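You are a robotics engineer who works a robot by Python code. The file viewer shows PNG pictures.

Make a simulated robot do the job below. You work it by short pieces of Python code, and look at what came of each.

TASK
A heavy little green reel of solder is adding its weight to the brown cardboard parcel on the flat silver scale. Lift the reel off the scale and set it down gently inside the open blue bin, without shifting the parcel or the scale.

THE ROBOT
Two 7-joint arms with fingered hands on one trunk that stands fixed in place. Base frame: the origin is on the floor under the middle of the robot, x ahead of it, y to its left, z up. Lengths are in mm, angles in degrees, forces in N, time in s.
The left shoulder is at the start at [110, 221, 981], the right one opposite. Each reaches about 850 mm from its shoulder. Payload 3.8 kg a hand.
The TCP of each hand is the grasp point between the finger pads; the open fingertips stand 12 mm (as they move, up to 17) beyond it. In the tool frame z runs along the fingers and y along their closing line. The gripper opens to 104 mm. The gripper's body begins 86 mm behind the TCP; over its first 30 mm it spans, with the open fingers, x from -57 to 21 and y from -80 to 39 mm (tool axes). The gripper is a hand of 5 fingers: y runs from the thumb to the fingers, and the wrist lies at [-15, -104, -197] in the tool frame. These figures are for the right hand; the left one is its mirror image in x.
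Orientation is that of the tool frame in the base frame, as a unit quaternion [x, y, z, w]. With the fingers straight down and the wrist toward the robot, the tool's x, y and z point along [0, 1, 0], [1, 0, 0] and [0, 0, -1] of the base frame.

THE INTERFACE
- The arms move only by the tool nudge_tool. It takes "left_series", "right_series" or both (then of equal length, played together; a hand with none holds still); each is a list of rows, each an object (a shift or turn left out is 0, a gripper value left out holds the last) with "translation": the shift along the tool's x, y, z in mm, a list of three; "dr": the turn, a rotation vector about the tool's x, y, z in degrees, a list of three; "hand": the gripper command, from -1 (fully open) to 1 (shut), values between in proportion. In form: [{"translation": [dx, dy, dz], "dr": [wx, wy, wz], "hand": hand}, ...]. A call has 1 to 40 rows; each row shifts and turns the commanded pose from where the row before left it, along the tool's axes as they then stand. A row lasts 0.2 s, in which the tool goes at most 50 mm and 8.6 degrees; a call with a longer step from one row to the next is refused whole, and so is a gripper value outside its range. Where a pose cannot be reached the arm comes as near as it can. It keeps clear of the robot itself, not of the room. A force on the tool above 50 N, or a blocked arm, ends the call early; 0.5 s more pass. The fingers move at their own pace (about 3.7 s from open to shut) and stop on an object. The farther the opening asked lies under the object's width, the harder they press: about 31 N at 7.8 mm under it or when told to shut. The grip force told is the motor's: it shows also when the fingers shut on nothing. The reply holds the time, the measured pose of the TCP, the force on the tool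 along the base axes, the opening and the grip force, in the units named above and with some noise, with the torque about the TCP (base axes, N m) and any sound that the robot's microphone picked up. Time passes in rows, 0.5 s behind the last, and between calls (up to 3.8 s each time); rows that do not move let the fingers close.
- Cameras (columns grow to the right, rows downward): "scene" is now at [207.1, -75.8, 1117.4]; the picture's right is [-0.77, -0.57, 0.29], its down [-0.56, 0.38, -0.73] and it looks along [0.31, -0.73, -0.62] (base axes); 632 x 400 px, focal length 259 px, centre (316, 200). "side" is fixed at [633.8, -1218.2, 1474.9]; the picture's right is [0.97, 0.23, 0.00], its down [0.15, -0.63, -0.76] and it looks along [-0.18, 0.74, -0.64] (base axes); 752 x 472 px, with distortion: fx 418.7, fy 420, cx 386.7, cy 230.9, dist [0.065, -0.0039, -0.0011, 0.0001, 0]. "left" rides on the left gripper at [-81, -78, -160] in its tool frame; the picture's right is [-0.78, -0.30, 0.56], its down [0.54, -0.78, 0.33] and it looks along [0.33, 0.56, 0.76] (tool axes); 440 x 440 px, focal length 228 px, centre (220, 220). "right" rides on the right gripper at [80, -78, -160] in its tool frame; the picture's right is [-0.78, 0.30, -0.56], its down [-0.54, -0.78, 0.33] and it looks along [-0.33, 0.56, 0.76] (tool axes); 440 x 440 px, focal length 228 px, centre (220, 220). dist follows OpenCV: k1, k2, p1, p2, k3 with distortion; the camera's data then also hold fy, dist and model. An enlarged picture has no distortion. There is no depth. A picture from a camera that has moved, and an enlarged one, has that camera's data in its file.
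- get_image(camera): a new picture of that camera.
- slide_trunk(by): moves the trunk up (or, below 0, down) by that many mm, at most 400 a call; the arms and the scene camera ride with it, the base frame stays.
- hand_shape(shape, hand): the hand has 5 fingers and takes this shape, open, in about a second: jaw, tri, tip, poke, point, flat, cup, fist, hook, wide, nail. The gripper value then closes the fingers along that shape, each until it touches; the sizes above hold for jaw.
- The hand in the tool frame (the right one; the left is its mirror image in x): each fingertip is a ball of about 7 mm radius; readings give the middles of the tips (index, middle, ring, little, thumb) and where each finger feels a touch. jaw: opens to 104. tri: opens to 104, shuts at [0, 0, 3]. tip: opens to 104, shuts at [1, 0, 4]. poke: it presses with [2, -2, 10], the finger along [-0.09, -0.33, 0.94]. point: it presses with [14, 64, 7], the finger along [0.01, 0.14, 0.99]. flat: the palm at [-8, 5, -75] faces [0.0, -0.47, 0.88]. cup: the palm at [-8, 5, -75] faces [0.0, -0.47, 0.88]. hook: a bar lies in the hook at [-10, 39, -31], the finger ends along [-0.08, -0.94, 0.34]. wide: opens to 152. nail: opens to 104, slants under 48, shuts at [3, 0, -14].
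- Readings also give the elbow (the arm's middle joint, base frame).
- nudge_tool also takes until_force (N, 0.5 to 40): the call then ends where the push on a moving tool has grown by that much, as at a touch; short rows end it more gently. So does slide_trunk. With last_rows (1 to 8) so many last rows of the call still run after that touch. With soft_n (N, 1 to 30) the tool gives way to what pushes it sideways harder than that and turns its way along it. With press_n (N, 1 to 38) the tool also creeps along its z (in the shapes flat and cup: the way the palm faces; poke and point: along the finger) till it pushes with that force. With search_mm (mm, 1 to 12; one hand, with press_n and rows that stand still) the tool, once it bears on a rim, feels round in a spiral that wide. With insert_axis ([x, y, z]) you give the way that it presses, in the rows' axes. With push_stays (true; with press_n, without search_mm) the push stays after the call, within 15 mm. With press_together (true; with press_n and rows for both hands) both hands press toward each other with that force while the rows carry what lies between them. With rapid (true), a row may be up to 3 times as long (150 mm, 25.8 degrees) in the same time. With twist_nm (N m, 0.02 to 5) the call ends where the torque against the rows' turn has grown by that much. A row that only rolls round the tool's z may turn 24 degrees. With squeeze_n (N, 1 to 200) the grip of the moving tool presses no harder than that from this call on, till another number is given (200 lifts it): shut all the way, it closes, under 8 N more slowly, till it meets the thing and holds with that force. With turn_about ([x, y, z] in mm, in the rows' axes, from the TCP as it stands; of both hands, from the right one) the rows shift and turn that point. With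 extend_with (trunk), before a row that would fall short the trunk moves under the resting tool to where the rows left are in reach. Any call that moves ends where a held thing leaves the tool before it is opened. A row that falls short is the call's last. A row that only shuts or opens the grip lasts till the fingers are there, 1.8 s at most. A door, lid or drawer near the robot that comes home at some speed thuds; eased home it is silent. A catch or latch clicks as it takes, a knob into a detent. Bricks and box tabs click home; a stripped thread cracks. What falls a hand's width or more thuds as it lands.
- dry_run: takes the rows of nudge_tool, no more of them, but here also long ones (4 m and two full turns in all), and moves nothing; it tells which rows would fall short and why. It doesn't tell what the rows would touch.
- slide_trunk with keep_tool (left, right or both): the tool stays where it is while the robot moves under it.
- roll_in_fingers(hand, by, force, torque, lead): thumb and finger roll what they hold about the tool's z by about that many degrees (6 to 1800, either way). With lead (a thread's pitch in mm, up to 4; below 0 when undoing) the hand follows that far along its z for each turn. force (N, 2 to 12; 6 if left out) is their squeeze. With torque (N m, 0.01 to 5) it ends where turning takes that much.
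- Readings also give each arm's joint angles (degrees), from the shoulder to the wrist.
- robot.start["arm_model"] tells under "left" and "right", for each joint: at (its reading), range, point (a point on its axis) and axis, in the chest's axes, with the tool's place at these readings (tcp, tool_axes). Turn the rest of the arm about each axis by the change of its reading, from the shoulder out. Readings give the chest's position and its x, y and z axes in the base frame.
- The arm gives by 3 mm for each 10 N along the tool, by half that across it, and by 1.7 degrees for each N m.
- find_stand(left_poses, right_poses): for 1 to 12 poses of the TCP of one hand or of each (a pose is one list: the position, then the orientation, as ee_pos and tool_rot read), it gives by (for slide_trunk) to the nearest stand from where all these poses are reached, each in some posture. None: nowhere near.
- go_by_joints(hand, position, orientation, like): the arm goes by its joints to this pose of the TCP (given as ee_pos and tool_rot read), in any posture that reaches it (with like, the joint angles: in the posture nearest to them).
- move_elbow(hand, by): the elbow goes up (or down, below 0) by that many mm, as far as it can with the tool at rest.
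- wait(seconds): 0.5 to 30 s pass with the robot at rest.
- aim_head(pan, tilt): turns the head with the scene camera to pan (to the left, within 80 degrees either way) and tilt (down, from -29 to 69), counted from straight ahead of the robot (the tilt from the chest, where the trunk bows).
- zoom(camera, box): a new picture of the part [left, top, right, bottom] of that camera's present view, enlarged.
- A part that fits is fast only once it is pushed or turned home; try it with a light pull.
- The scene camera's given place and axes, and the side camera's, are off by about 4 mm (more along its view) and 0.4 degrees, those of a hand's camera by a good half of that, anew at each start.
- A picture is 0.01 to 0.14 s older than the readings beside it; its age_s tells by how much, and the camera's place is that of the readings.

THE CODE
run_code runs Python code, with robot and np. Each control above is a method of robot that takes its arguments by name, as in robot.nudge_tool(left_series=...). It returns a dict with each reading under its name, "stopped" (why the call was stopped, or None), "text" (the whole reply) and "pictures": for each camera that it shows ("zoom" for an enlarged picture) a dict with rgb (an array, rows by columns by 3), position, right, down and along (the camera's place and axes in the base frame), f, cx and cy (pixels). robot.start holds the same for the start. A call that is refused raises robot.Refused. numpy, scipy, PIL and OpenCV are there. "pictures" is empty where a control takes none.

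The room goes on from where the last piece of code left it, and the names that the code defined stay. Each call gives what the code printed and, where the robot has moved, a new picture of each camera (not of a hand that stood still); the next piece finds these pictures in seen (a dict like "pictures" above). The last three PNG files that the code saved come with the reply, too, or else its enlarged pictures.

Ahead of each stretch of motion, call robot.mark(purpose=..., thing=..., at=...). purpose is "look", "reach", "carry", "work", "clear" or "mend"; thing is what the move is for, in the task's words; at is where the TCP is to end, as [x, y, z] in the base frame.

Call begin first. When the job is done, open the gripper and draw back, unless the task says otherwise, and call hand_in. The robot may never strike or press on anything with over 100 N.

Request:
begin()

```text
The code runs in /workdir/runs/start0.
time: 0.0
left_ee_pos: [511.5, -35.3, 1108.0]
left_tool_rot: [0.706, 0.708, 0.0, 0.0]
left_ft_force: [0.6, -0.5, -0.8]
left_ft_torque: [0.01, 0.01, -0.01]
left_width: 103.6
left_gripper_force: 0.0
left_shape: jaw
left_fingertips: [[-6.2, 57.5, 3.0], [10.1, 58.7, 4.0], [27.9, 59.9, 0.4], [42.7, 57.2, -18.6], [-0.3, -58.3, 2.4]]
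left_joint angles: [134.7, 9.5, -60.2, 83.6, 72.7, -115.2, 66.8]
left_elbow: [371.2, 242.8, 1114.5]
right_ee_pos: [296.2, -414.4, 1086.9]
right_tool_rot: [0.707, 0.707, 0.0, 0.0]
right_ft_force: [-0.4, 0.2, -0.6]
right_ft_torque: [-0.02, 0.03, 0.01]
right_width: 103.6
right_gripper_force: 0.0
right_shape: jaw
right_fingertips: [[6.2, 58.3, 2.8], [-10.9, 59.7, 3.8], [-28.6, 57.7, 0.6], [-42.4, 56.9, -19.7], [0.4, -59.1, 2.4]]
right_joint angles: [-57.3, 76.7, 146.1, 116.7, 110.8, -115.2, 20.9]
right_elbow: [53.0, -508.4, 995.3]
trunk travel left (down, up): [-84.0, 372.0]
chest position: [71.6, 1.2, 994.4]
chest axes: [[0.9357, 0.0002, -0.3527], [-0.0002, 1.0, 0.0001], [0.3527, 0.0, 0.9357]]
head pan, tilt: [-55.2, 27.9]
at 0 s; pictures: scene, right, left, side
```

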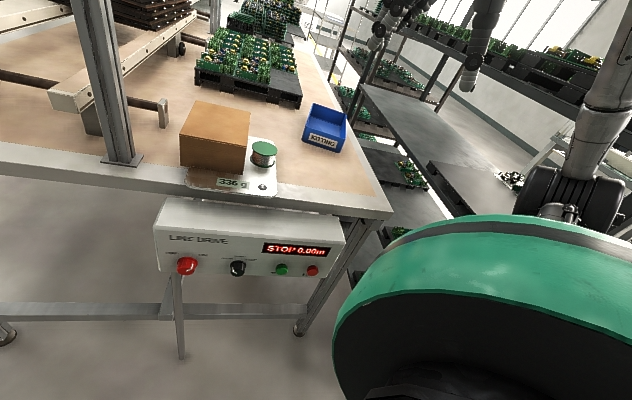

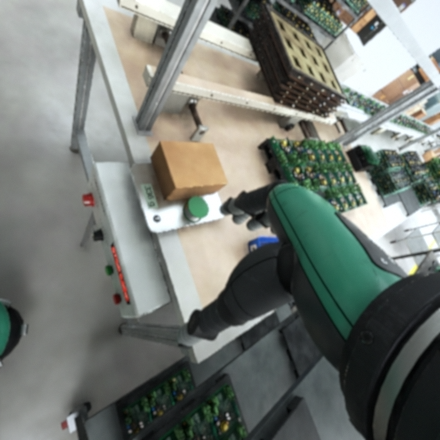

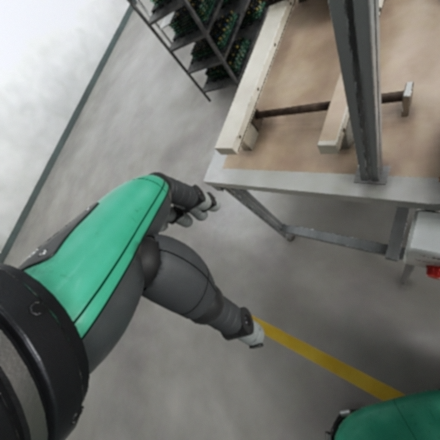

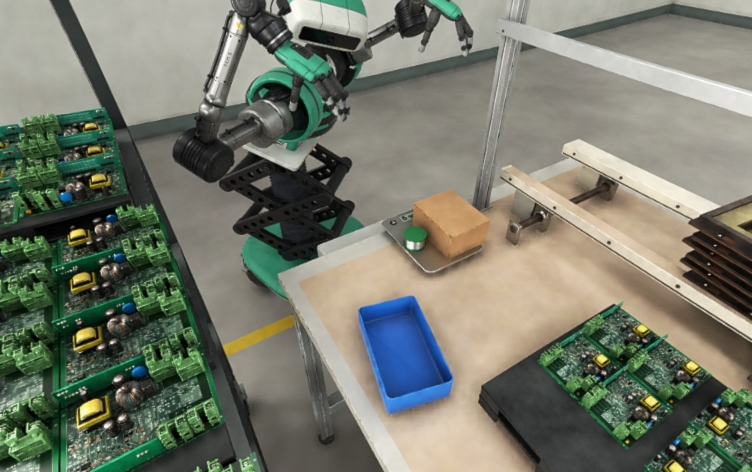

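```python
from PIL import Image
import cv2
S=robot.start
print(S.keys())
for k,p in S['pictures'].items():
    print(k,{a:b for a,b in p.items() if a!='rgb'})
print(S['arm_model'])
z1=robot.zoom(camera='side',box=[370,170,510,290])['pictures']['zoom']
z2=robot.zoom(camera='scene',box=[170,90,310,210])['pictures']['zoom']
z3=robot.zoom(camera='right',box=[130,130,250,250])['pictures']['zoom']
for n,z in (('z1',z1),('z2',z2),('z3',z3)):
    print(n,z['rgb'].shape,{a:b for a,b in z.items() if a!='rgb'})
    Image.fromarray(z['rgb']).save(n+'.png')
```

```text
dict_keys(['stopped', 'text', 'time', 'left_ee_pos', 'left_tool_rot', 'left_ft_force', 'left_ft_torque', 'left_width', 'left_gripper_force', 'left_shape', 'left_fingertips', 'left_joint angles', 'left_elbow', 'right_ee_pos', 'right_tool_rot', 'right_ft_force', 'right_ft_torque', 'right_width', 'right_gripper_force', 'right_shape', 'right_fingertips', 'right_joint angles', 'right_elbow', 'trunk travel left (down, up)', 'chest position', 'chest axes', 'head pan, tilt', 'pictures', 'arm_model'])
scene {'position': array([ 207.1,  -75.8, 1117.4]), 'right': array([-0.7679, -0.5714,  0.2894]), 'down': array([-0.562 ,  0.3843, -0.7324]), 'along': array([ 0.3073, -0.7251, -0.6163]), 'f': 258.9, 'cx': 316.0, 'cy': 200.0, 'age_s': 0.119}
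right {'position': array([ 217.8, -334.4, 1246.7]), 'right': array([ 0.2982, -0.7756,  0.5564]), 'down': array([-0.7773, -0.5356, -0.3302]), 'along': array([ 0.5541, -0.3339, -0.7625]), 'f': 228.2, 'cx': 220.0, 'cy': 220.0, 'age_s': 0.13}
left {'position': array([ 433.9, -115.4, 1267. ]), 'right': array([-0.2957, -0.7767, -0.556 ]), 'down': array([-0.778 ,  0.5336, -0.3317]), 'along': array([ 0.5544,  0.3345, -0.7621]), 'f': 228.2, 'cx': 220.0, 'cy': 220.0, 'age_s': 0.129}
side {'position': array([  633.8, -1218.2,  1474.9]), 'right': array([0.9729, 0.2314, 0.    ]), 'down': array([ 0.1492, -0.6274, -0.7643]), 'along': array([-0.1769,  0.7435, -0.6449]), 'f': 418.7, 'cx': 386.7, 'cy': 230.9, 'fy': 420.0, 'dist': array([ 0.065 , -0.0039, -0.0011,  0.0001,  0.    ]), 'model': 'radial', 'age_s': 0.115}
{'left': {'at': [134.68, 9.53, -60.22, 83.63, 72.66, -115.17, 66.85], 'range': [[-66.0, 170.0], [-23.0, 147.0], [-147.0, 147.0], [2.0, 144.0], [-164.0, 164.0], [-115.0, 115.0], [-172.0, 172.0]], 'point': [[39.6, 152.2, 0.2], [39.6, 221.2, 0.1], [101.1, 235.7, 60.9], [237.1, 244.3, 216.1], [240.9, 164.6, 290.5], [203.4, -21.0, 408.4], [249.9, -20.9, 378.9]], 'axis': [[0.0, -1.0, 0.0001], [-0.7033, 0.0001, 0.7109], [-0.7011, -0.1657, -0.6936], [0.6689, -0.49, -0.5591], [0.1679, 0.8322, -0.5285], [-0.4919, -0.3939, -0.7765], [-0.8446, -0.0007, 0.5354]], 'slides': [False, False, False, False, False, False, False], 'tcp': [370.7, -35.9, 260.6], 'tool_axes': [[-0.001, 1.0, -0.0003], [0.9359, 0.0011, 0.3523], [0.3523, 0.0, -0.9359]]}, 'right': {'at': [-57.29, 76.75, 146.13, 116.66, 110.82, -115.17, 20.87], 'range': [[-66.0, 170.0], [-23.0, 147.0], [-147.0, 147.0], [2.0, 144.0], [-164.0, 164.0], [-115.0, 115.0], [-172.0, 172.0]], 'point': [[39.6, -152.0, 0.2], [39.6, -221.0, 0.2], [22.7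, -306.3, -10.7], [-16.5, -509.0, -6.6], [-11.7, -502.6, 102.1], [9.1, -430.6, 312.2], [55.5, -430.6, 282.7]], 'axis': [[0.0, -1.0, 0.0001], [-0.5407, 0.0001, 0.8412], [-0.1929, -0.9734, -0.1239], [-0.9812, 0.1904, 0.0319], [0.0932, 0.3227, 0.9419], [0.1908, -0.9343, 0.3012], [0.8448, 0.0, -0.5351]], 'slides': [False, False, False, False, False, False, False], 'tcp': [176.4, -415.6, 164.4], 'tool_axes': [[-0.0002, 1.0, -0.0003], [0.9357, 0.0003, 0.3527], [0.3527, -0.0002, -0.9357]]}}
z1 (472, 752, 3) {'position': array([  633.8, -1218.2,  1474.9]), 'right': array([0.9729, 0.2314, 0.    ]), 'down': array([ 0.1492, -0.6274, -0.7643]), 'along': array([-0.1769,  0.7435, -0.6449]), 'f': 1653.5, 'cx': 166.7, 'cy': 239.2, 'age_s': 0.115}
z2 (400, 632, 3) {'position': array([ 207.1,  -75.8, 1117.4]), 'right': array([-0.7679, -0.5714,  0.2894]), 'down': array([-0.562 ,  0.3843, -0.7324]), 'along': array([ 0.3073, -0.7251, -0.6163]), 'f': 863.0, 'cx': 569.3, 'cy': 366.7, 'age_s': 0.119}
z3 (440, 440, 3) {'position': array([ 217.8, -334.4, 1246.7]), 'right': array([ 0.2982, -0.7756,  0.5564]), 'down': array([-0.7773, -0.5356, -0.3302]), 'along': array([ 0.5541, -0.3339, -0.7625]), 'f': 836.7, 'cx': 330.0, 'cy': 330.0, 'age_s': 0.13}
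at 0 s; pictures: z1.png, z2.png, z3.png
```

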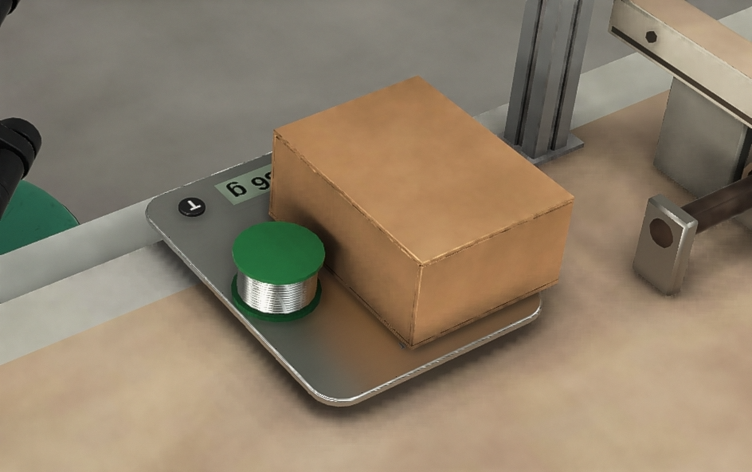

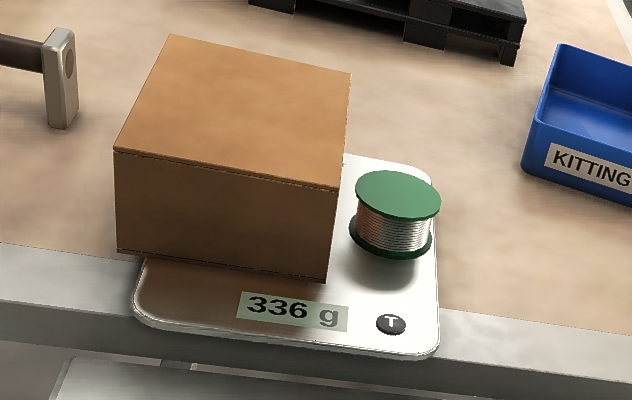

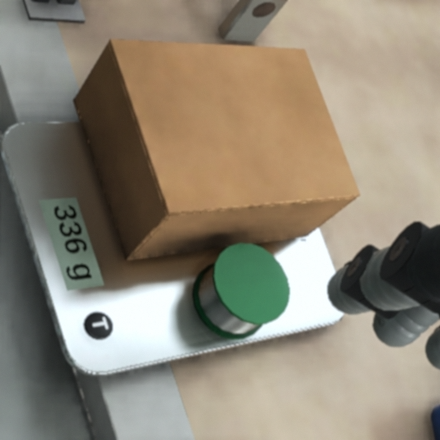

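```python
def ray(p,uv):
    x=(uv[0]-p['cx'])/p['f']; y=(uv[1]-p['cy'])/p.get('fy',p['f'])
    if 'dist' in p:
        K=np.array([[p['f'],0,p['cx']],[0,p['fy'],p['cy']],[0,0,1]])
        x,y=cv2.undistortPoints(np.array([[uv]],float),K,np.array(p['dist']))[0,0]
    d=x*p['right']+y*p['down']+p['along']
    return np.array(p['position']),d/np.linalg.norm(d)
def tri(*obs):
    A=np.zeros((3,3));b=np.zeros(3);rs=[ray(p,uv) for p,uv in obs]
    for o,d in rs:
        M=np.eye(3)-np.outer(d,d);A+=M;b+=M@o
    X=np.linalg.solve(A,b)
    return X,[round(float(np.linalg.norm(np.cross(X-o,d))),1) for o,d in rs]
def onz(p,uv,z):
    o,d=ray(p,uv);return o+d*(z-o[2])/d[2]
def proj(p,X):
    v=np.array(X)-p['position'];z=v@p['along']
    return np.array([p['cx']+p['f']*(v@p['right'])/z,p['cy']+p.get('fy',p['f'])*(v@p['down'])/z])
np.set_printoptions(precision=1,suppress=True)
pts={'A':[(275,130),(339,188),(167,213)],'B':[(418,75),(114,149),(111,40)],'C':[(574,199),(169,35),(304,49)],'D':[(421,264),(351,73),(359,195)],
'reel':[(278.5,252),(398,195),(251,283)],'T':[(191.5,206),(391,323),(98,325)],'Abot':[(270,218),(326,282),(127,260)]}
P={}
for k,v in pts.items():
    P[k],e=tri((z1,v[0]),(z2,v[1]),(z3,v[2]));print(k,P[k],e)
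zt=P['reel'][2]
for z,a,b in ((z1,(232,252),(325,252)),(z2,(355,190),(441,201)),(z3,(214,280),(289,286))):
    print(np.linalg.norm(onz(z,a,zt)-onz(z,b,zt)))
z4=robot.zoom(camera='side',box=[330,280,480,425])['pictures']['zoom']
z5=robot.zoom(camera='scene',box=[280,90,370,165])['pictures']['zoom']
z6=robot.zoom(camera='scene',box=[230,125,300,185])['pictures']['zoom']
for n,z in (('z4',z4),('z5',z5),('z6',z6)):
    Image.fromarray(z['rgb']).save(n+'.png')
```

```text
A [ 505.5 -386.2  857.5] [0.7, 2.1, 2.0]
B [ 585.6 -306.9  857.5] [0.9, 0.8, 1.7]
C [ 691.9 -411.3  856.1] [0.7, 2.5, 2.3]
D [ 610.5 -491.3  857.1] [1.6, 3.4, 2.6]
reel [ 523.8 -458.9  821.4] [1.4, 2.5, 1.8]
T [ 455.4 -392.9  792.5] [1.6, 2.4, 1.5]
Abot [ 506.9 -388.9  789.3] [1.7, 2.7, 1.9]
56.480364882796586
55.797388417460155
55.14714450281282
at 0 s; pictures: z4.png, z5.png, z6.png
```

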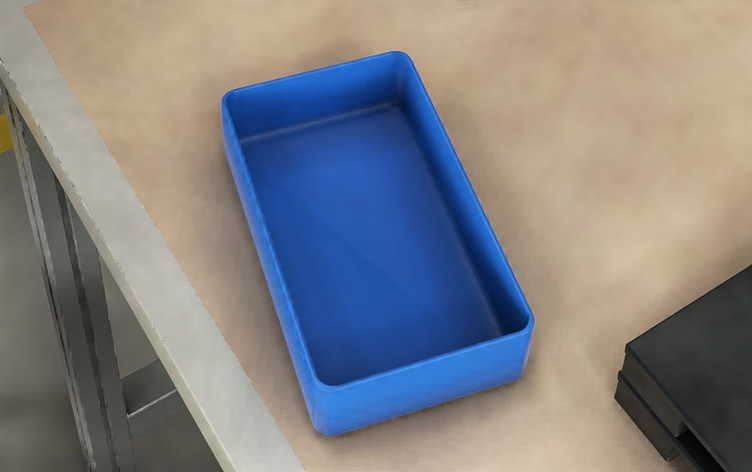

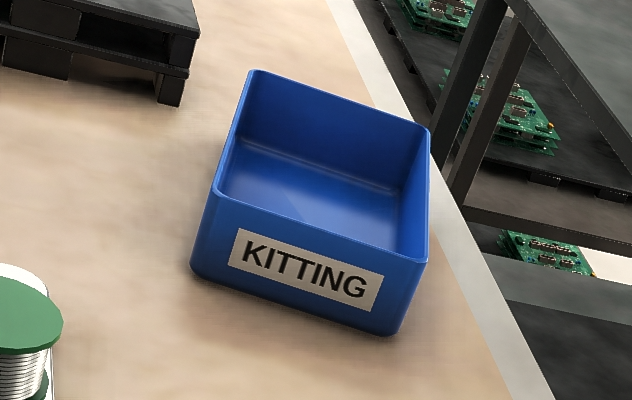

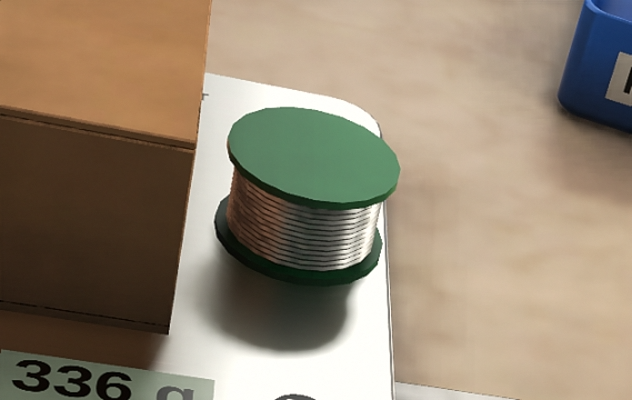

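```python
bp={'nl':[(405,52),(213,192)],'nr':[(224,95),(427,262)],'fl':[(533,327),(252,70)],'fr':[(322,389),(429,130)]}
B={}
for k,v in bp.items():
    B[k],e=tri((z4,v[0]),(z5,v[1]));print(k,B[k],e)
bc=np.mean(list(B.values()),0);print('centre',bc)
print('w',np.linalg.norm(B['nl']-B['nr']),np.linalg.norm(B['fl']-B['fr']),'l',np.linalg.norm(B['nl']-B['fl']),np.linalg.norm(B['nr']-B['fr']))
ax=(B['fl']+B['fr']-B['nl']-B['nr']);print('bin axis',np.degrees(np.arctan2(ax[1],ax[0])))
print('floor fl',tri((z4,(505,340)),(z5,(237,141))))
# bottom of bin corner below rim
for z in (770,775,780,785):
    print(z,onz(z4,(325,436),z),onz(z4,(521,377),z),onz(z5,(193,271),z),onz(z5,(395,336),z))
u=P['D']-P['A'];u[2]=0;u/=np.linalg.norm(u);n=np.array([-u[1],u[0],0])
print('parcel dir',np.degrees(np.arctan2(u[1],u[0])),'reel along',(P['reel']-P['A'])@u,'off',(P['reel']-P['A'])@n)
print('post',tri((S['pictures']['side'],(483,207)),(S['pictures']['scene'],(121,160)),(S['pictures']['right'],(143,126))))
```

```text
nl [ 557.3 -650.   821.5] [2.0, 2.0]
nr [ 457.9 -709.6  822.2] [1.6, 1.6]
fl [ 656.3 -816.6  820.2] [2.7, 2.7]
fr [ 557.1 -876.1  821.1] [1.5, 1.5]
centre [ 557.1 -763.1  821.2]
w 115.91698618154874 115.77212357537326 l 193.83732006979722 193.83967265727838
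bin axis -59.23907639938229
floor fl (array([ 644. , -803.7,  780.9]), [3.1, 3.1])
770 [ 557.  -874.9  770. ] [ 652.6 -818.5  770. ] [ 564.2 -660.5  770. ] [ 464.7 -720.4  770. ]
775 [ 557.6 -877.3  775. ] [ 652.5 -821.4  775. ] [ 559.  -652.1  775. ] [ 461.  -711.1  775. ]
780 [ 558.1 -879.8  780. ] [ 652.3 -824.2  780. ] [ 553.9 -643.7  780. ] [ 457.3 -701.9  780. ]
785 [ 558.7 -882.2  785. ] [ 652.2 -827.1  785. ] [ 548.8 -635.3  785. ] [ 453.6 -692.6  785. ]
parcel dir -45.05256481639814 reel along 64.3550989820659 off -38.42175894775728
post (array([ 675.7, -246.1,  769.3]), [3.0, 0.6, 3.3])
at 0 s; pictures: none, as the robot has not moved
```

```python
from scipy.spatial.transform import Rotation as Rot, Slerp
R0=Rot.from_matrix(np.array([[0,1,0],[1,0,0],[0,0,-1]],float).T)
def Ryaw(a): return Rot.from_euler('z',a,degrees=True)*R0
def hv(w): return float(1-2*w/104)
def rows_from(p,R,poses,hands=None):
    rows=[];p=np.array(p,float)
    for i,(q,Q) in enumerate(poses):
        r={'translation':R.inv().apply(np.array(q)-p).tolist(),'dr':(R.inv()*Q).as_rotvec(degrees=True).tolist()}
        if hands is not None and hands[i] is not None: r['hand']=hands[i]
        rows.append(r);p=np.array(q,float);R=Q
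    return rows
def ease(n):
    t=np.arange(1,n+1)/n;return t*t*(3-2*t)
def bez(ctrl,s):
    c=[np.array(x,float) for x in ctrl]
    while len(c)>1:c=[a+(b-a)*s for a,b in zip(c,c[1:])]
    return c[0]
def curve(ctrl,Ra,Rb,n):
    sl=Slerp([0,1],Rot.concatenate([Ra,Rb]))
    return [(bez(ctrl,s),sl(min(s,1))) for s in ease(n)]
def cur(r): return np.array(r['right_ee_pos'],float),Rot.from_quat(r['right_tool_rot'])
p0,Rs=cur(S)
Rg=Ryaw(-45);Rb=Ryaw(-59)
g=P['reel']+Rg.apply([2,0,0]);g[2]=814
pre=g+[0,0,75]
app=curve([p0,[450,-445,1060],pre+[0,0,90],pre],Rs,Rg,14)
pl=bc+Rb.apply([10,0,0]);pl[2]=802
allp=app+[(g,Rg),(g+[0,0,80],Rg),(pl+[0,0,90],Rb),(pl,Rb),(pl+[0,0,150],Rb)]
print(robot.dry_run(right_series=rows_from(p0,Rs,allp))['text'])
print(max(np.linalg.norm(r['translation']) for r in rows_from(p0,Rs,app)))
```

```text
every row is in reach
right fingertips at the last pose, as now bent (base frame): [[600.0, -806.0, 949.0], [586.0, -815.0, 948.0], [571.0, -824.0, 952.0], [558.0, -830.0, 971.0], [535.0, -708.0, 950.0]]
36.042716331197646
at 0 s; pictures: scene, side
```

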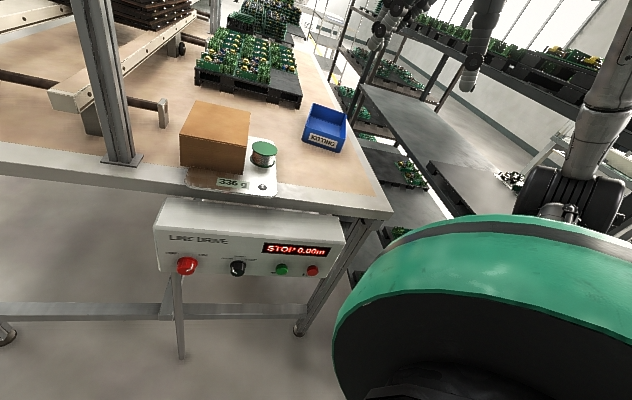

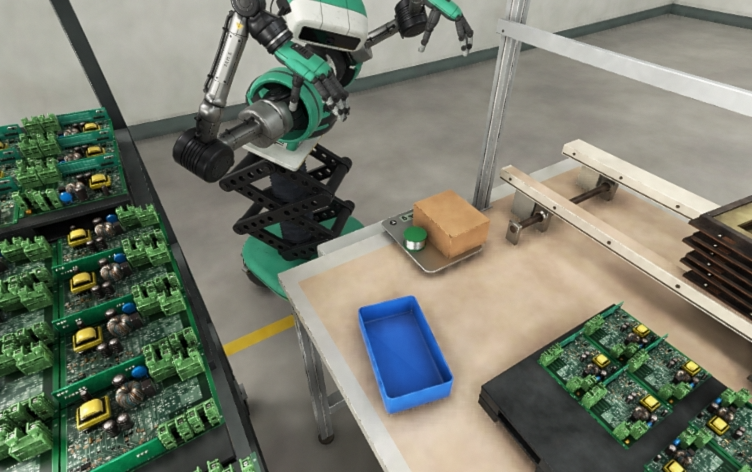

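```python
robot.mark(purpose='reach',thing='green reel of solder',at=pre.tolist())
r=robot.hand_shape(shape='tri',hand='right')
r=robot.nudge_tool(right_series=rows_from(p0,Rs,app,[hv(80)]*len(app)))
print(r['text'])
```

```text
time: 4.3
left_ee_pos: [511.9, -35.4, 1107.5]
left_tool_rot: [0.706, 0.708, -0.001, 0.0]
left_ft_force: [-0.3, 0.3, 0.5]
left_ft_torque: [-0.01, 0.02, -0.03]
left_width: 103.6
left_gripper_force: 0.0
left_shape: jaw
left_fingertips: [[-6.2, 57.5, 3.0], [10.1, 58.7, 4.0], [27.9, 59.9, 0.4], [42.7, 57.2, -18.6], [-0.3, -58.3, 2.4]]
left_joint angles: [134.8, 9.5, -60.2, 83.5, 72.7, -115.2, 66.8]
left_elbow: [370.9, 244.8, 1111.1]
right_ee_pos: [524.6, -457.7, 888.3]
right_tool_rot: [0.924, 0.382, 0.001, -0.001]
right_ft_force: [0.2, 0.7, -0.3]
right_ft_torque: [0.0, 0.0, 0.0]
right_width: 79.7
right_gripper_force: 0.0
right_shape: tri
right_fingertips: [[8.7, 47.1, 4.1], [-9.4, 46.3, 4.0], [-25.6, -7.0, -54.5], [-35.7, -8.2, -62.3], [0.6, -48.2, 3.1]]
right_joint angles: [-60.8, 91.8, 99.6, 114.1, 62.9, -92.6, 66.3]
right_elbow: [147.7, -511.2, 987.4]
right joints allow a turn about the tool's z of: [40.0, -160.0]
trunk travel left (down, up): [-84.0, 372.0]
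chest position: [74.0, 0.9, 993.2]
chest axes: [[0.9351, 0.0, -0.3543], [0.0, 1.0, 0.0001], [0.3543, -0.0001, 0.9351]]
head pan, tilt: [-55.2, 27.9]
at 4 s; pictures: scene, right, side
```

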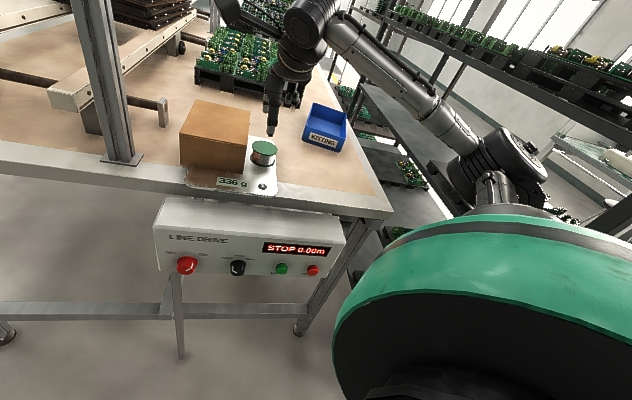

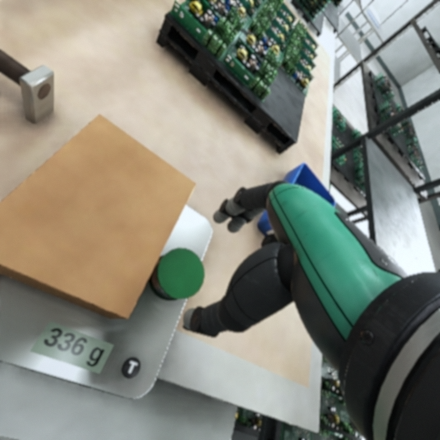

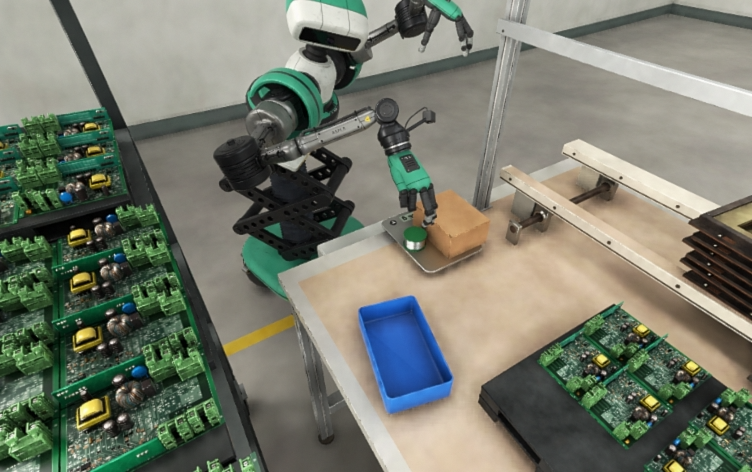

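```python
z7=robot.zoom(camera='right',box=[100,160,280,340])['pictures']['zoom']
z8=robot.zoom(camera='side',box=[370,170,510,290])['pictures']['zoom']
Image.fromarray(z7['rgb']).save('z7.png');Image.fromarray(z8['rgb']).save('z8.png')
def topfit(z,seed,zt):
    im=cv2.GaussianBlur(z['rgb'],(3,3),0).astype(float)
    c=im[int(seed[1]),int(seed[0])]
    m=((np.linalg.norm(im-c,axis=2)<38)&(im[...,1]>im[...,0]+20)).astype(np.uint8)
    m=cv2.morphologyEx(m,cv2.MORPH_OPEN,np.ones((5,5),np.uint8))
    nn,lab=cv2.connectedComponents(m);m=(lab==lab[int(seed[1]),int(seed[0])]).astype(np.uint8)
    ct=max(cv2.findContours(m,cv2.RETR_EXTERNAL,cv2.CHAIN_APPROX_NONE)[0],key=len)[:,0]+0.5
    X=np.array([onz(z,uv,zt) for uv in ct])[:,:2]
    s=np.linalg.lstsq(np.c_[2*X,np.ones(len(X))],(X**2).sum(1),rcond=None)[0]
    c3=np.array([s[0],s[1],zt])
    return c3,2*np.sqrt(s[2]+s[0]**2+s[1]**2),proj(z,c3)
obs=[]
for z in (z1,z2,z3,z7):
    f=topfit(z,proj(z,P['reel']),821.4);print(f);obs.append((z,f[2]))
print(tri(*obs));print(tri(*obs[2:]))
p,R=cur(r)
for t in r['right_fingertips']:
    X=p+R.apply(t);print(X,proj(z7,X),proj(z8,X))
print(proj(z7,P['A']),proj(z7,P['D']))
```

```text
(array([ 523.1, -460.9,  821.4]), np.float64(57.0353307749731), array([278., 252.]))
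(array([ 528.2, -463.4,  821.4]), np.float64(53.40692238338485), array([399.2, 193.8]))
(array([ 522.4, -458.3,  821.4]), np.float64(53.15859674669835), array([252.1, 283.1]))
(array([ 525.3, -458.6,  821.4]), np.float64(52.665416636849216), array([201.8, 275.2]))
(array([ 524.2, -459.4,  821.6]), [1.7, 2.7, 1.8, 1.4])
(array([ 525.2, -459.8,  817.9]), [0.5, 0.5])
[ 564.  -484.9  884.2] [297.8 132.9] [346.1 205.7]
[ 550.6 -497.1  884.2] [332.4 158.9] [319.2 215.5]
[ 501.5 -471.   942.7] [456.1 275.4] [245.9  92.5]
[ 493.5 -477.3  950.5] [503.3 291.9] [229.9  85.4]
[ 491.  -423.1  885.3] [227.8 390.4] [241.4 124. ]
[ 66.  397.5] [239.   55.9]
at 4 s; pictures: z7.png, z8.png
```

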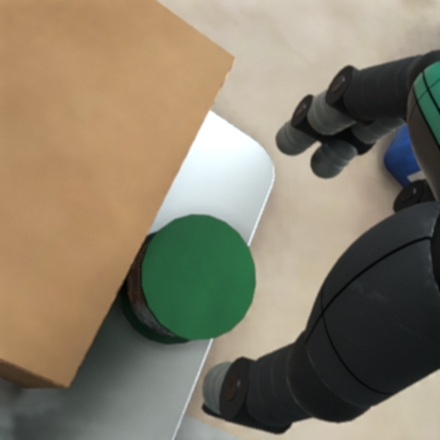

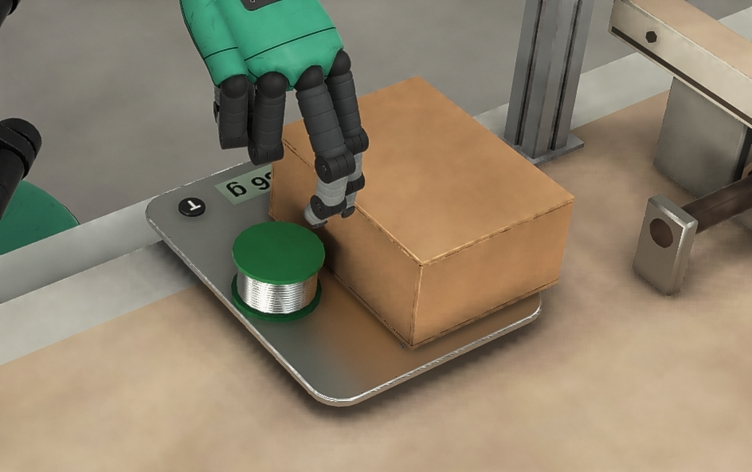

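```python
g=np.array([524.8,-459.5,810.5])
robot.mark(purpose='reach',thing='green reel of solder',at=g.tolist())
dn=curve([pre,g+[0,0,45],g],Rg,Rg,8)
r=robot.nudge_tool(right_series=rows_from(pre,Rg,dn))
def show(r):
    print('stopped:',r['stopped'])
    print('\n'.join(l for l in r['text'].split('\n') if not l.startswith(('left','chest','head','trunk'))))
show(r)
if r['stopped'] is None and np.linalg.norm(r['right_ft_force'])<3:
    r=robot.nudge_tool(right_series=[{'hand':1},{},{},{}],squeeze_n=14)
    show(r)
za=robot.zoom(camera='right',box=[130,170,310,350])['pictures']['zoom']
zb=robot.zoom(camera='side',box=[370,170,510,290])['pictures']['zoom']
zc=robot.zoom(camera='scene',box=[170,90,310,210])['pictures']['zoom']
```

```text
stopped: None
time: 6.5
right_ee_pos: [524.0, -462.1, 808.4]
right_tool_rot: [0.924, 0.382, 0.001, -0.001]
right_ft_force: [-0.4, 0.4, 0.3]
right_ft_torque: [-0.01, 0.0, 0.0]
right_width: 79.7
right_gripper_force: 0.1
right_shape: tri
right_fingertips: [[8.7, 47.1, 4.1], [-9.4, 46.3, 4.0], [-25.6, -7.0, -54.5], [-35.7, -8.2, -62.3], [0.6, -48.2, 3.1]]
right_joint angles: [-65.1, 88.4, 90.5, 117.2, 57.1, -81.9, 72.1]
right_elbow: [128.3, -512.6, 983.5]
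right joints allow a turn about the tool's z of: [120.0, -210.0]
stopped: None
time: 9.5
right_ee_pos: [523.9, -461.6, 808.4]
right_tool_rot: [0.924, 0.382, 0.001, -0.001]
right_ft_force: [0.7, -0.9, -0.4]
right_mean force: [-0.15, -0.04, 0.1]
right_ft_torque: [0.0, -0.01, 0.01]
right_width: 47.8
right_gripper_force: 14.7
right_shape: tri
right_fingertips: [[8.7, 31.5, 4.0], [-8.6, 30.4, 4.2], [-25.0, -4.7, -65.2], [-36.8, -6.3, -70.3], [-0.3, -32.1, 3.2]]
right_touch: [[8.0, 28.0, 3.9], [-7.2, 26.8, 4.2], -, -, [1.1, -26.6, 3.3]]
right_joint angles: [-65.1, 88.4, 90.5, 117.4, 57.0, -82.0, 72.2]
right_elbow: [128.3, -512.6, 983.5]
right joints allow a turn about the tool's z of: [120.0, -210.0]
at 10 s; pictures: scene, right, side, 017_zoom.png, 018_zoom.png, 019_zoom.png
```

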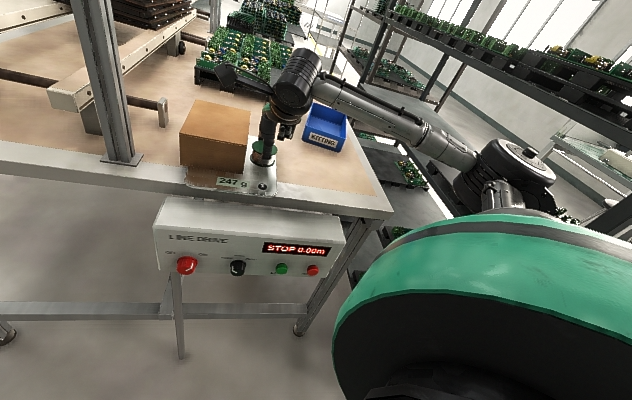

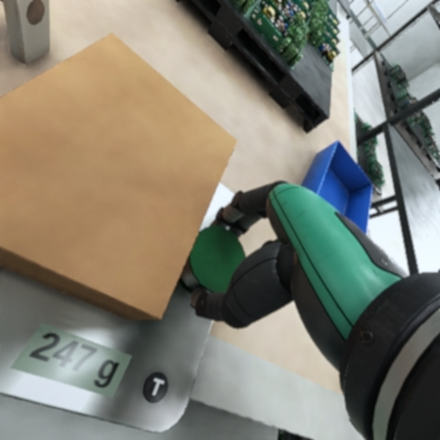

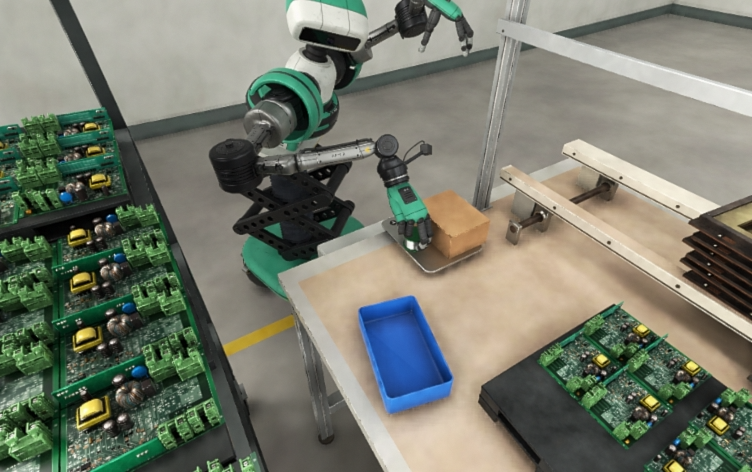

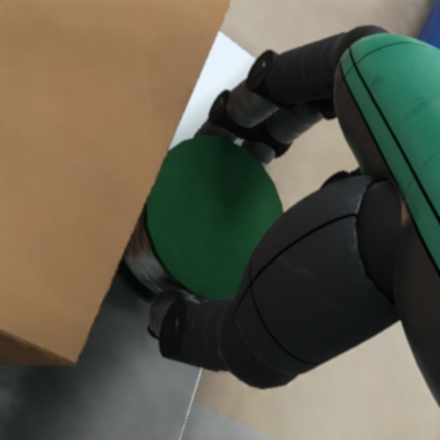

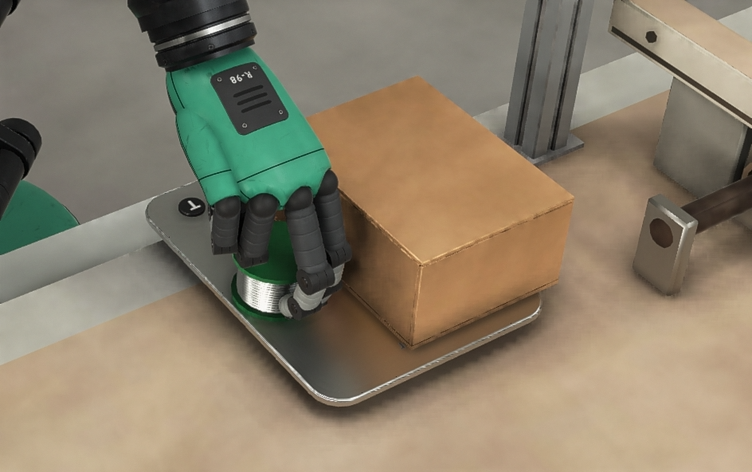

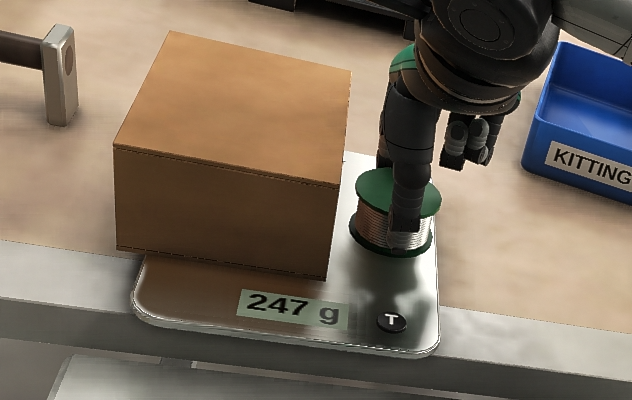

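```python
p,R=cur(r)
pl=bc+Rb.apply([3,0,0]);pl[2]=797
ab=pl.copy();ab[2]=858
robot.mark(purpose='carry',thing='green reel of solder',at=pl.tolist())
arc=curve([p,p+[0,0,60],p+[-3,-3,130],ab+[0,40,90],ab+[0,0,45],ab],R,Rb,20)
rows=rows_from(p,R,arc)
print([round(np.linalg.norm(x['translation'])) for x in rows]);print(np.array([a for a,b in arc]))
r=robot.nudge_tool(right_series=rows+[{},{}])
show(r)
za=robot.zoom(camera='right',box=[90,130,350,390])['pictures']['zoom']
zb=robot.zoom(camera='side',box=[330,260,480,425])['pictures']['zoom']
zc=robot.zoom(camera='scene',box=[170,70,370,210])['pictures']['zoom']
```

```text
[2, 6, 10, 13, 16, 20, 25, 31, 36, 40, 40, 38, 32, 25, 19, 14, 10, 7, 5, 2]
[[ 523.9 -461.6  810.6]
 [ 523.9 -461.7  816.9]
 [ 523.9 -462.2  826.8]
 [ 524.  -464.3  839.9]
 [ 524.5 -469.9  855.3]
 [ 525.8 -481.1  871.6]
 [ 528.  -499.8  887.5]
 [ 531.4 -526.7  901.4]
 [ 535.8 -561.   912. ]
 [ 540.9 -600.   918.4]
 [ 546.  -640.   920.1]
 [ 550.6 -677.1  917.3]
 [ 554.4 -708.2  910.8]
 [ 557.  -731.4  901.6]
 [ 558.6 -746.8  891.2]
 [ 559.3 -755.6  880.8]
 [ 559.6 -759.7  871.5]
 [ 559.7 -761.2  864.3]
 [ 559.7 -761.5  859.6]
 [ 559.7 -761.5  858. ]]
stopped: None
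time: 14.3
right_ee_pos: [560.8, -760.7, 860.2]
right_tool_rot: [0.963, 0.269, -0.002, 0.002]
right_ft_force: [-0.1, 0.0, -1.9]
right_mean force: [-0.1, 0.03, -2.94]
right_ft_torque: [0.01, 0.03, 0.03]
right_width: 47.7
right_gripper_force: 13.7
right_shape: tri
right_fingertips: [[8.7, 31.5, 4.0], [-7.5, 31.2, 3.7], [-25.1, -3.7, -66.4], [-36.8, -6.3, -70.3], [-0.5, -31.2, 3.6]]
right_touch: [[7.6, 28.5, 4.4], [-6.1, 26.5, 4.4], -, -, [-0.2, -26.6, 3.0]]
right_joint angles: [-53.5, 109.4, 81.4, 40.4, 70.1, -65.7, 30.7]
right_elbow: [230.5, -487.0, 1008.7]
right joints allow a turn about the tool's z of: [30.0, -30.0]
at 14 s; pictures: scene, right, side, 022_zoom.png, 023_zoom.png, 024_zoom.png
```

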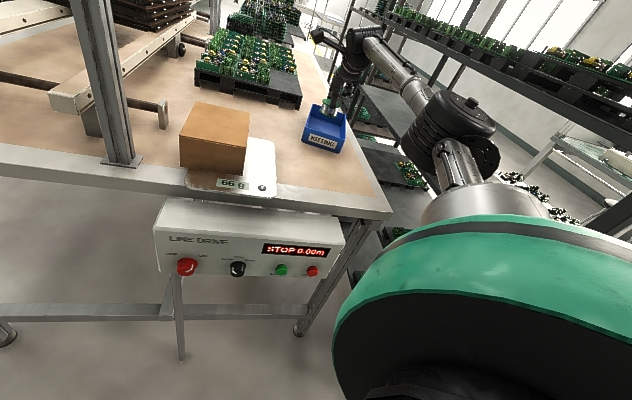

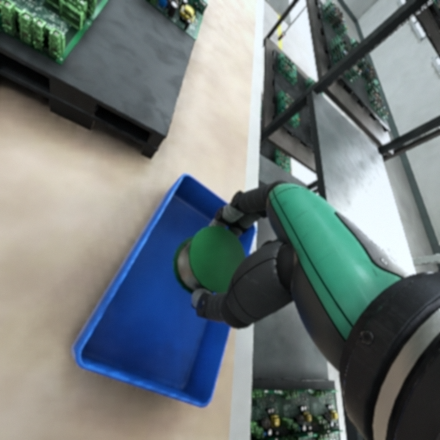

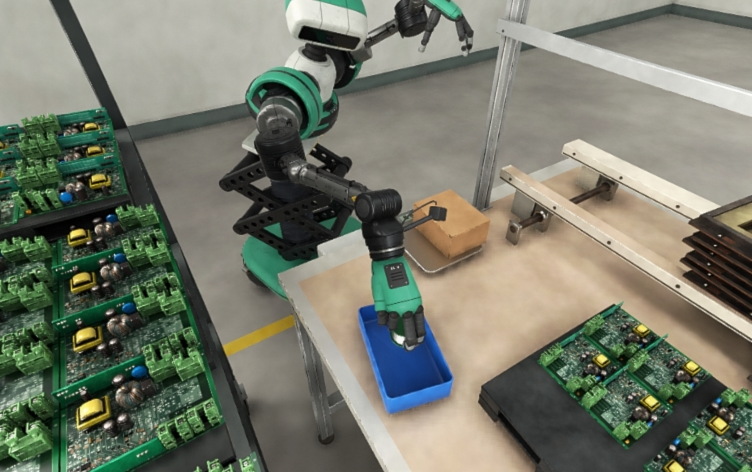

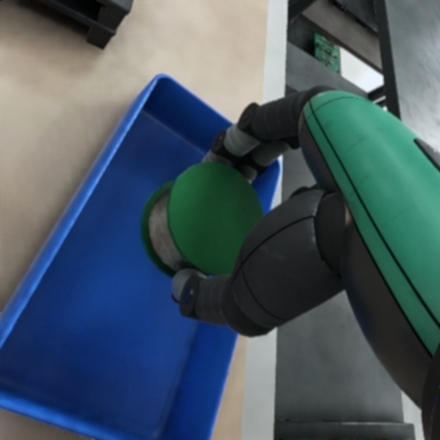

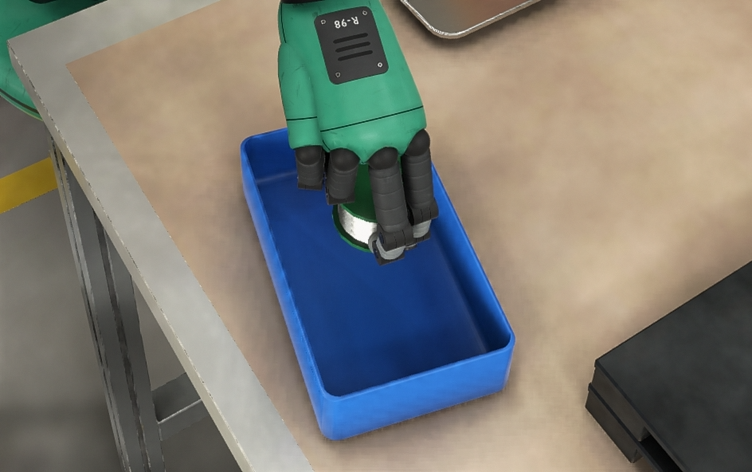

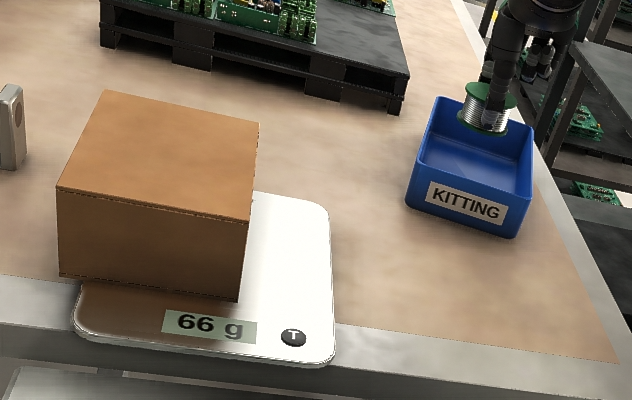

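```python
p,R=cur(r)
steps=[5]*10+[4,3,2]+[1.5]*10
poses=[(p-[0,0,d],R) for d in np.cumsum(steps)]
robot.mark(purpose='carry',thing='green reel of solder',at=[float(p[0]),float(p[1]),797.0])
r=robot.nudge_tool(right_series=rows_from(p,R,poses),until_force=2.5)
show(r)
zb=robot.zoom(camera='side',box=[330,280,480,425])['pictures']['zoom']
```

```text
stopped: stopped in row 20 (right hand): the force on the tool changed by as much as was asked; the commanded pose now lies on the row's line, as far along as the tool got
time: 18.7
right_ee_pos: [561.2, -758.9, 796.2]
right_tool_rot: [0.963, 0.269, -0.002, 0.002]
right_ft_force: [-0.3, 0.4, -2.6]
right_ft_torque: [0.0, 0.0, -0.01]
right_width: 47.0
right_gripper_force: 14.9
right_shape: tri
right_fingertips: [[8.7, 31.5, 4.0], [-7.5, 31.2, 3.7], [-25.1, -3.7, -66.4], [-36.8, -6.3, -70.3], [-0.5, -31.2, 3.6]]
right_touch: [[7.2, 27.8, 4.3], [-5.6, 26.8, 4.1], -, -, [0.0, -26.7, 2.6]]
right_joint angles: [-54.2, 107.6, 68.2, 44.0, 77.5, -56.7, 35.8]
right_elbow: [222.9, -492.9, 1001.5]
right joints allow a turn about the tool's z of: [30.0, -30.0]
stopped in row 20 (right hand): the force on the tool changed by as much as was asked; the commanded pose now lies on the row's line, as far along as the tool got
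at 19 s; pictures: scene, right, side, 027_zoom.png
```

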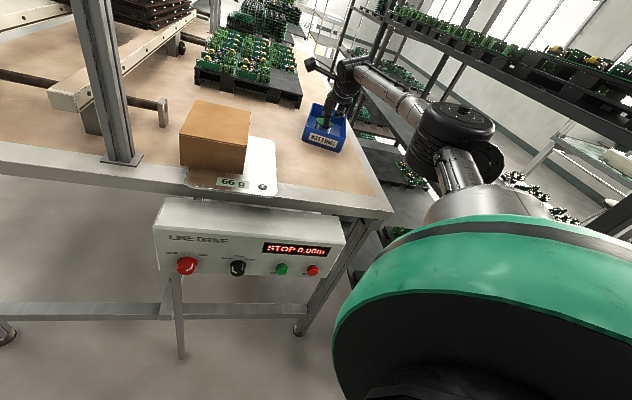

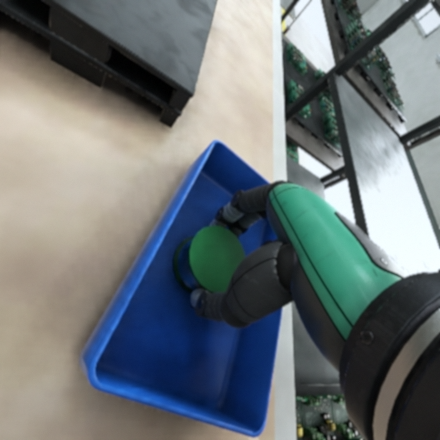

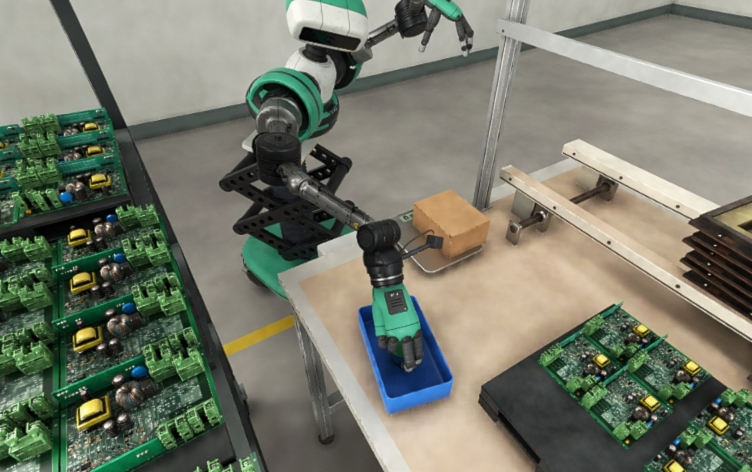

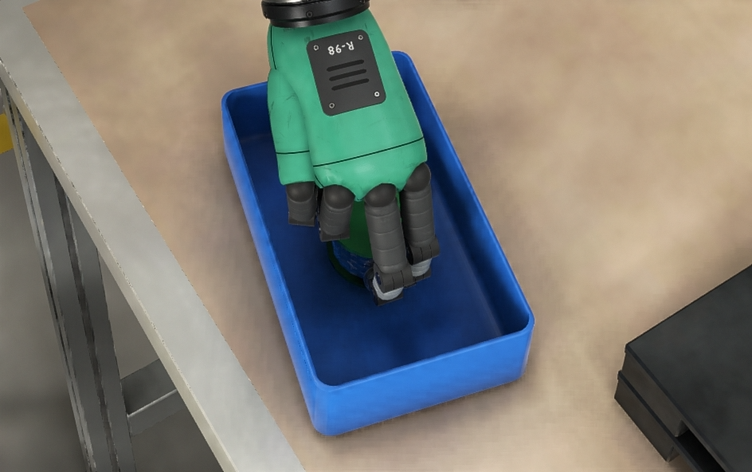

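```python
p,R=cur(r)
robot.mark(purpose='carry',thing='green reel of solder',at=(p-[0,0,1.2]).tolist())
r=robot.nudge_tool(right_series=[{'translation':[0,0,0.6]},{'translation':[0,0,0.6]},{},{},{}])
show(r)
```

```text
stopped: None
time: 19.8
right_ee_pos: [559.8, -760.4, 794.7]
right_tool_rot: [0.963, 0.269, -0.002, 0.002]
right_ft_force: [0.9, -1.0, 0.8]
right_mean force: [0.56, -0.5, 0.49]
right_ft_torque: [0.04, 0.02, 0.01]
right_width: 47.5
right_gripper_force: 14.2
right_shape: tri
right_fingertips: [[8.7, 31.5, 4.0], [-7.5, 31.2, 3.7], [-25.1, -3.7, -66.4], [-36.8, -6.3, -70.3], [0.1, -32.5, 2.3]]
right_touch: [[7.8, 28.4, 4.4], [-6.0, 27.2, 3.5], -, -, [0.0, -26.9, 2.9]]
right_joint angles: [-54.3, 107.4, 68.2, 44.1, 77.5, -56.6, 35.9]
right_elbow: [221.9, -490.3, 999.4]
right joints allow a turn about the tool's z of: [30.0, -30.0]
at 20 s; pictures: scene, side
```

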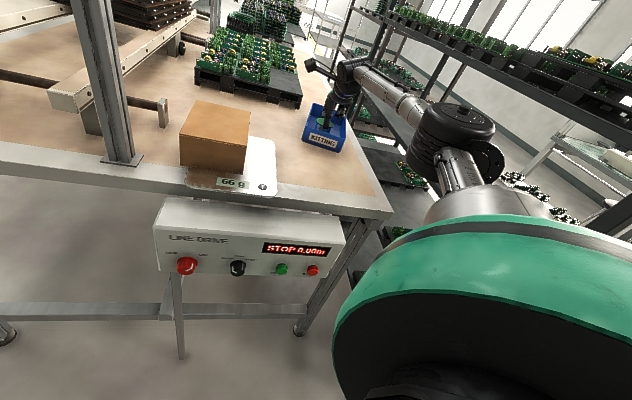

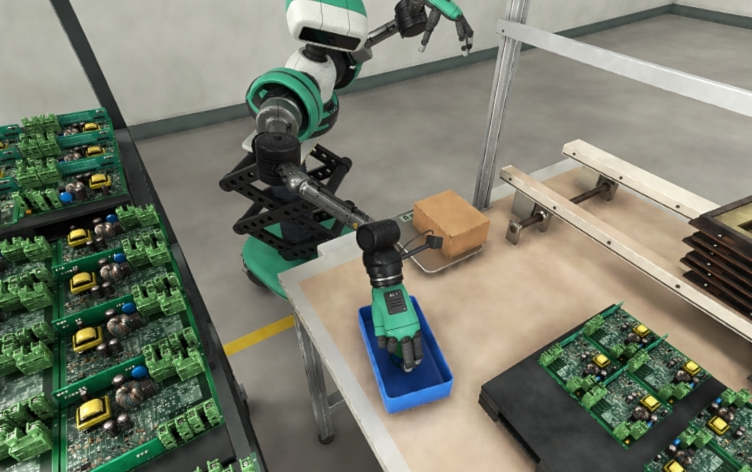

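```python
p,R=cur(r)
end=p+[-35,55,170]
robot.mark(purpose='clear',thing='green reel of solder',at=end.tolist())
up=curve([p,p+[0,0,60],p+[0,0,110],p+[0,0,150],end],R,R,11)
rows=[{'hand':hv(80)}]+rows_from(p,R,up,[hv(80)]*3+[-1]*8)
r=robot.nudge_tool(right_series=rows)
show(r)
za=robot.zoom(camera='side',box=[330,280,480,425])['pictures']['zoom']
zb=robot.zoom(camera='side',box=[370,170,510,290])['pictures']['zoom']
zc=robot.zoom(camera='scene',box=[170,90,310,210])['pictures']['zoom']
```

```text
stopped: None
time: 23.7
right_ee_pos: [526.0, -703.7, 963.7]
right_tool_rot: [0.963, 0.269, -0.001, 0.003]
right_ft_force: [0.1, 0.7, -0.1]
right_ft_torque: [0.01, 0.0, -0.02]
right_width: 103.5
right_gripper_force: 0.1
right_shape: tri
right_fingertips: [[8.9, 57.7, 3.5], [-7.5, 57.8, 4.3], [-25.2, -6.6, -55.6], [-37.4, -8.2, -62.4], [0.3, -58.8, 1.9]]
right_joint angles: [-25.7, 102.2, 68.9, 62.0, 63.7, -84.0, 36.9]
right_elbow: [181.3, -502.0, 1034.1]
right joints allow a turn about the tool's z of: [60.0, -60.0]
at 24 s; pictures: scene, right, side, 032_zoom.png, 033_zoom.png, 034_zoom.png
```

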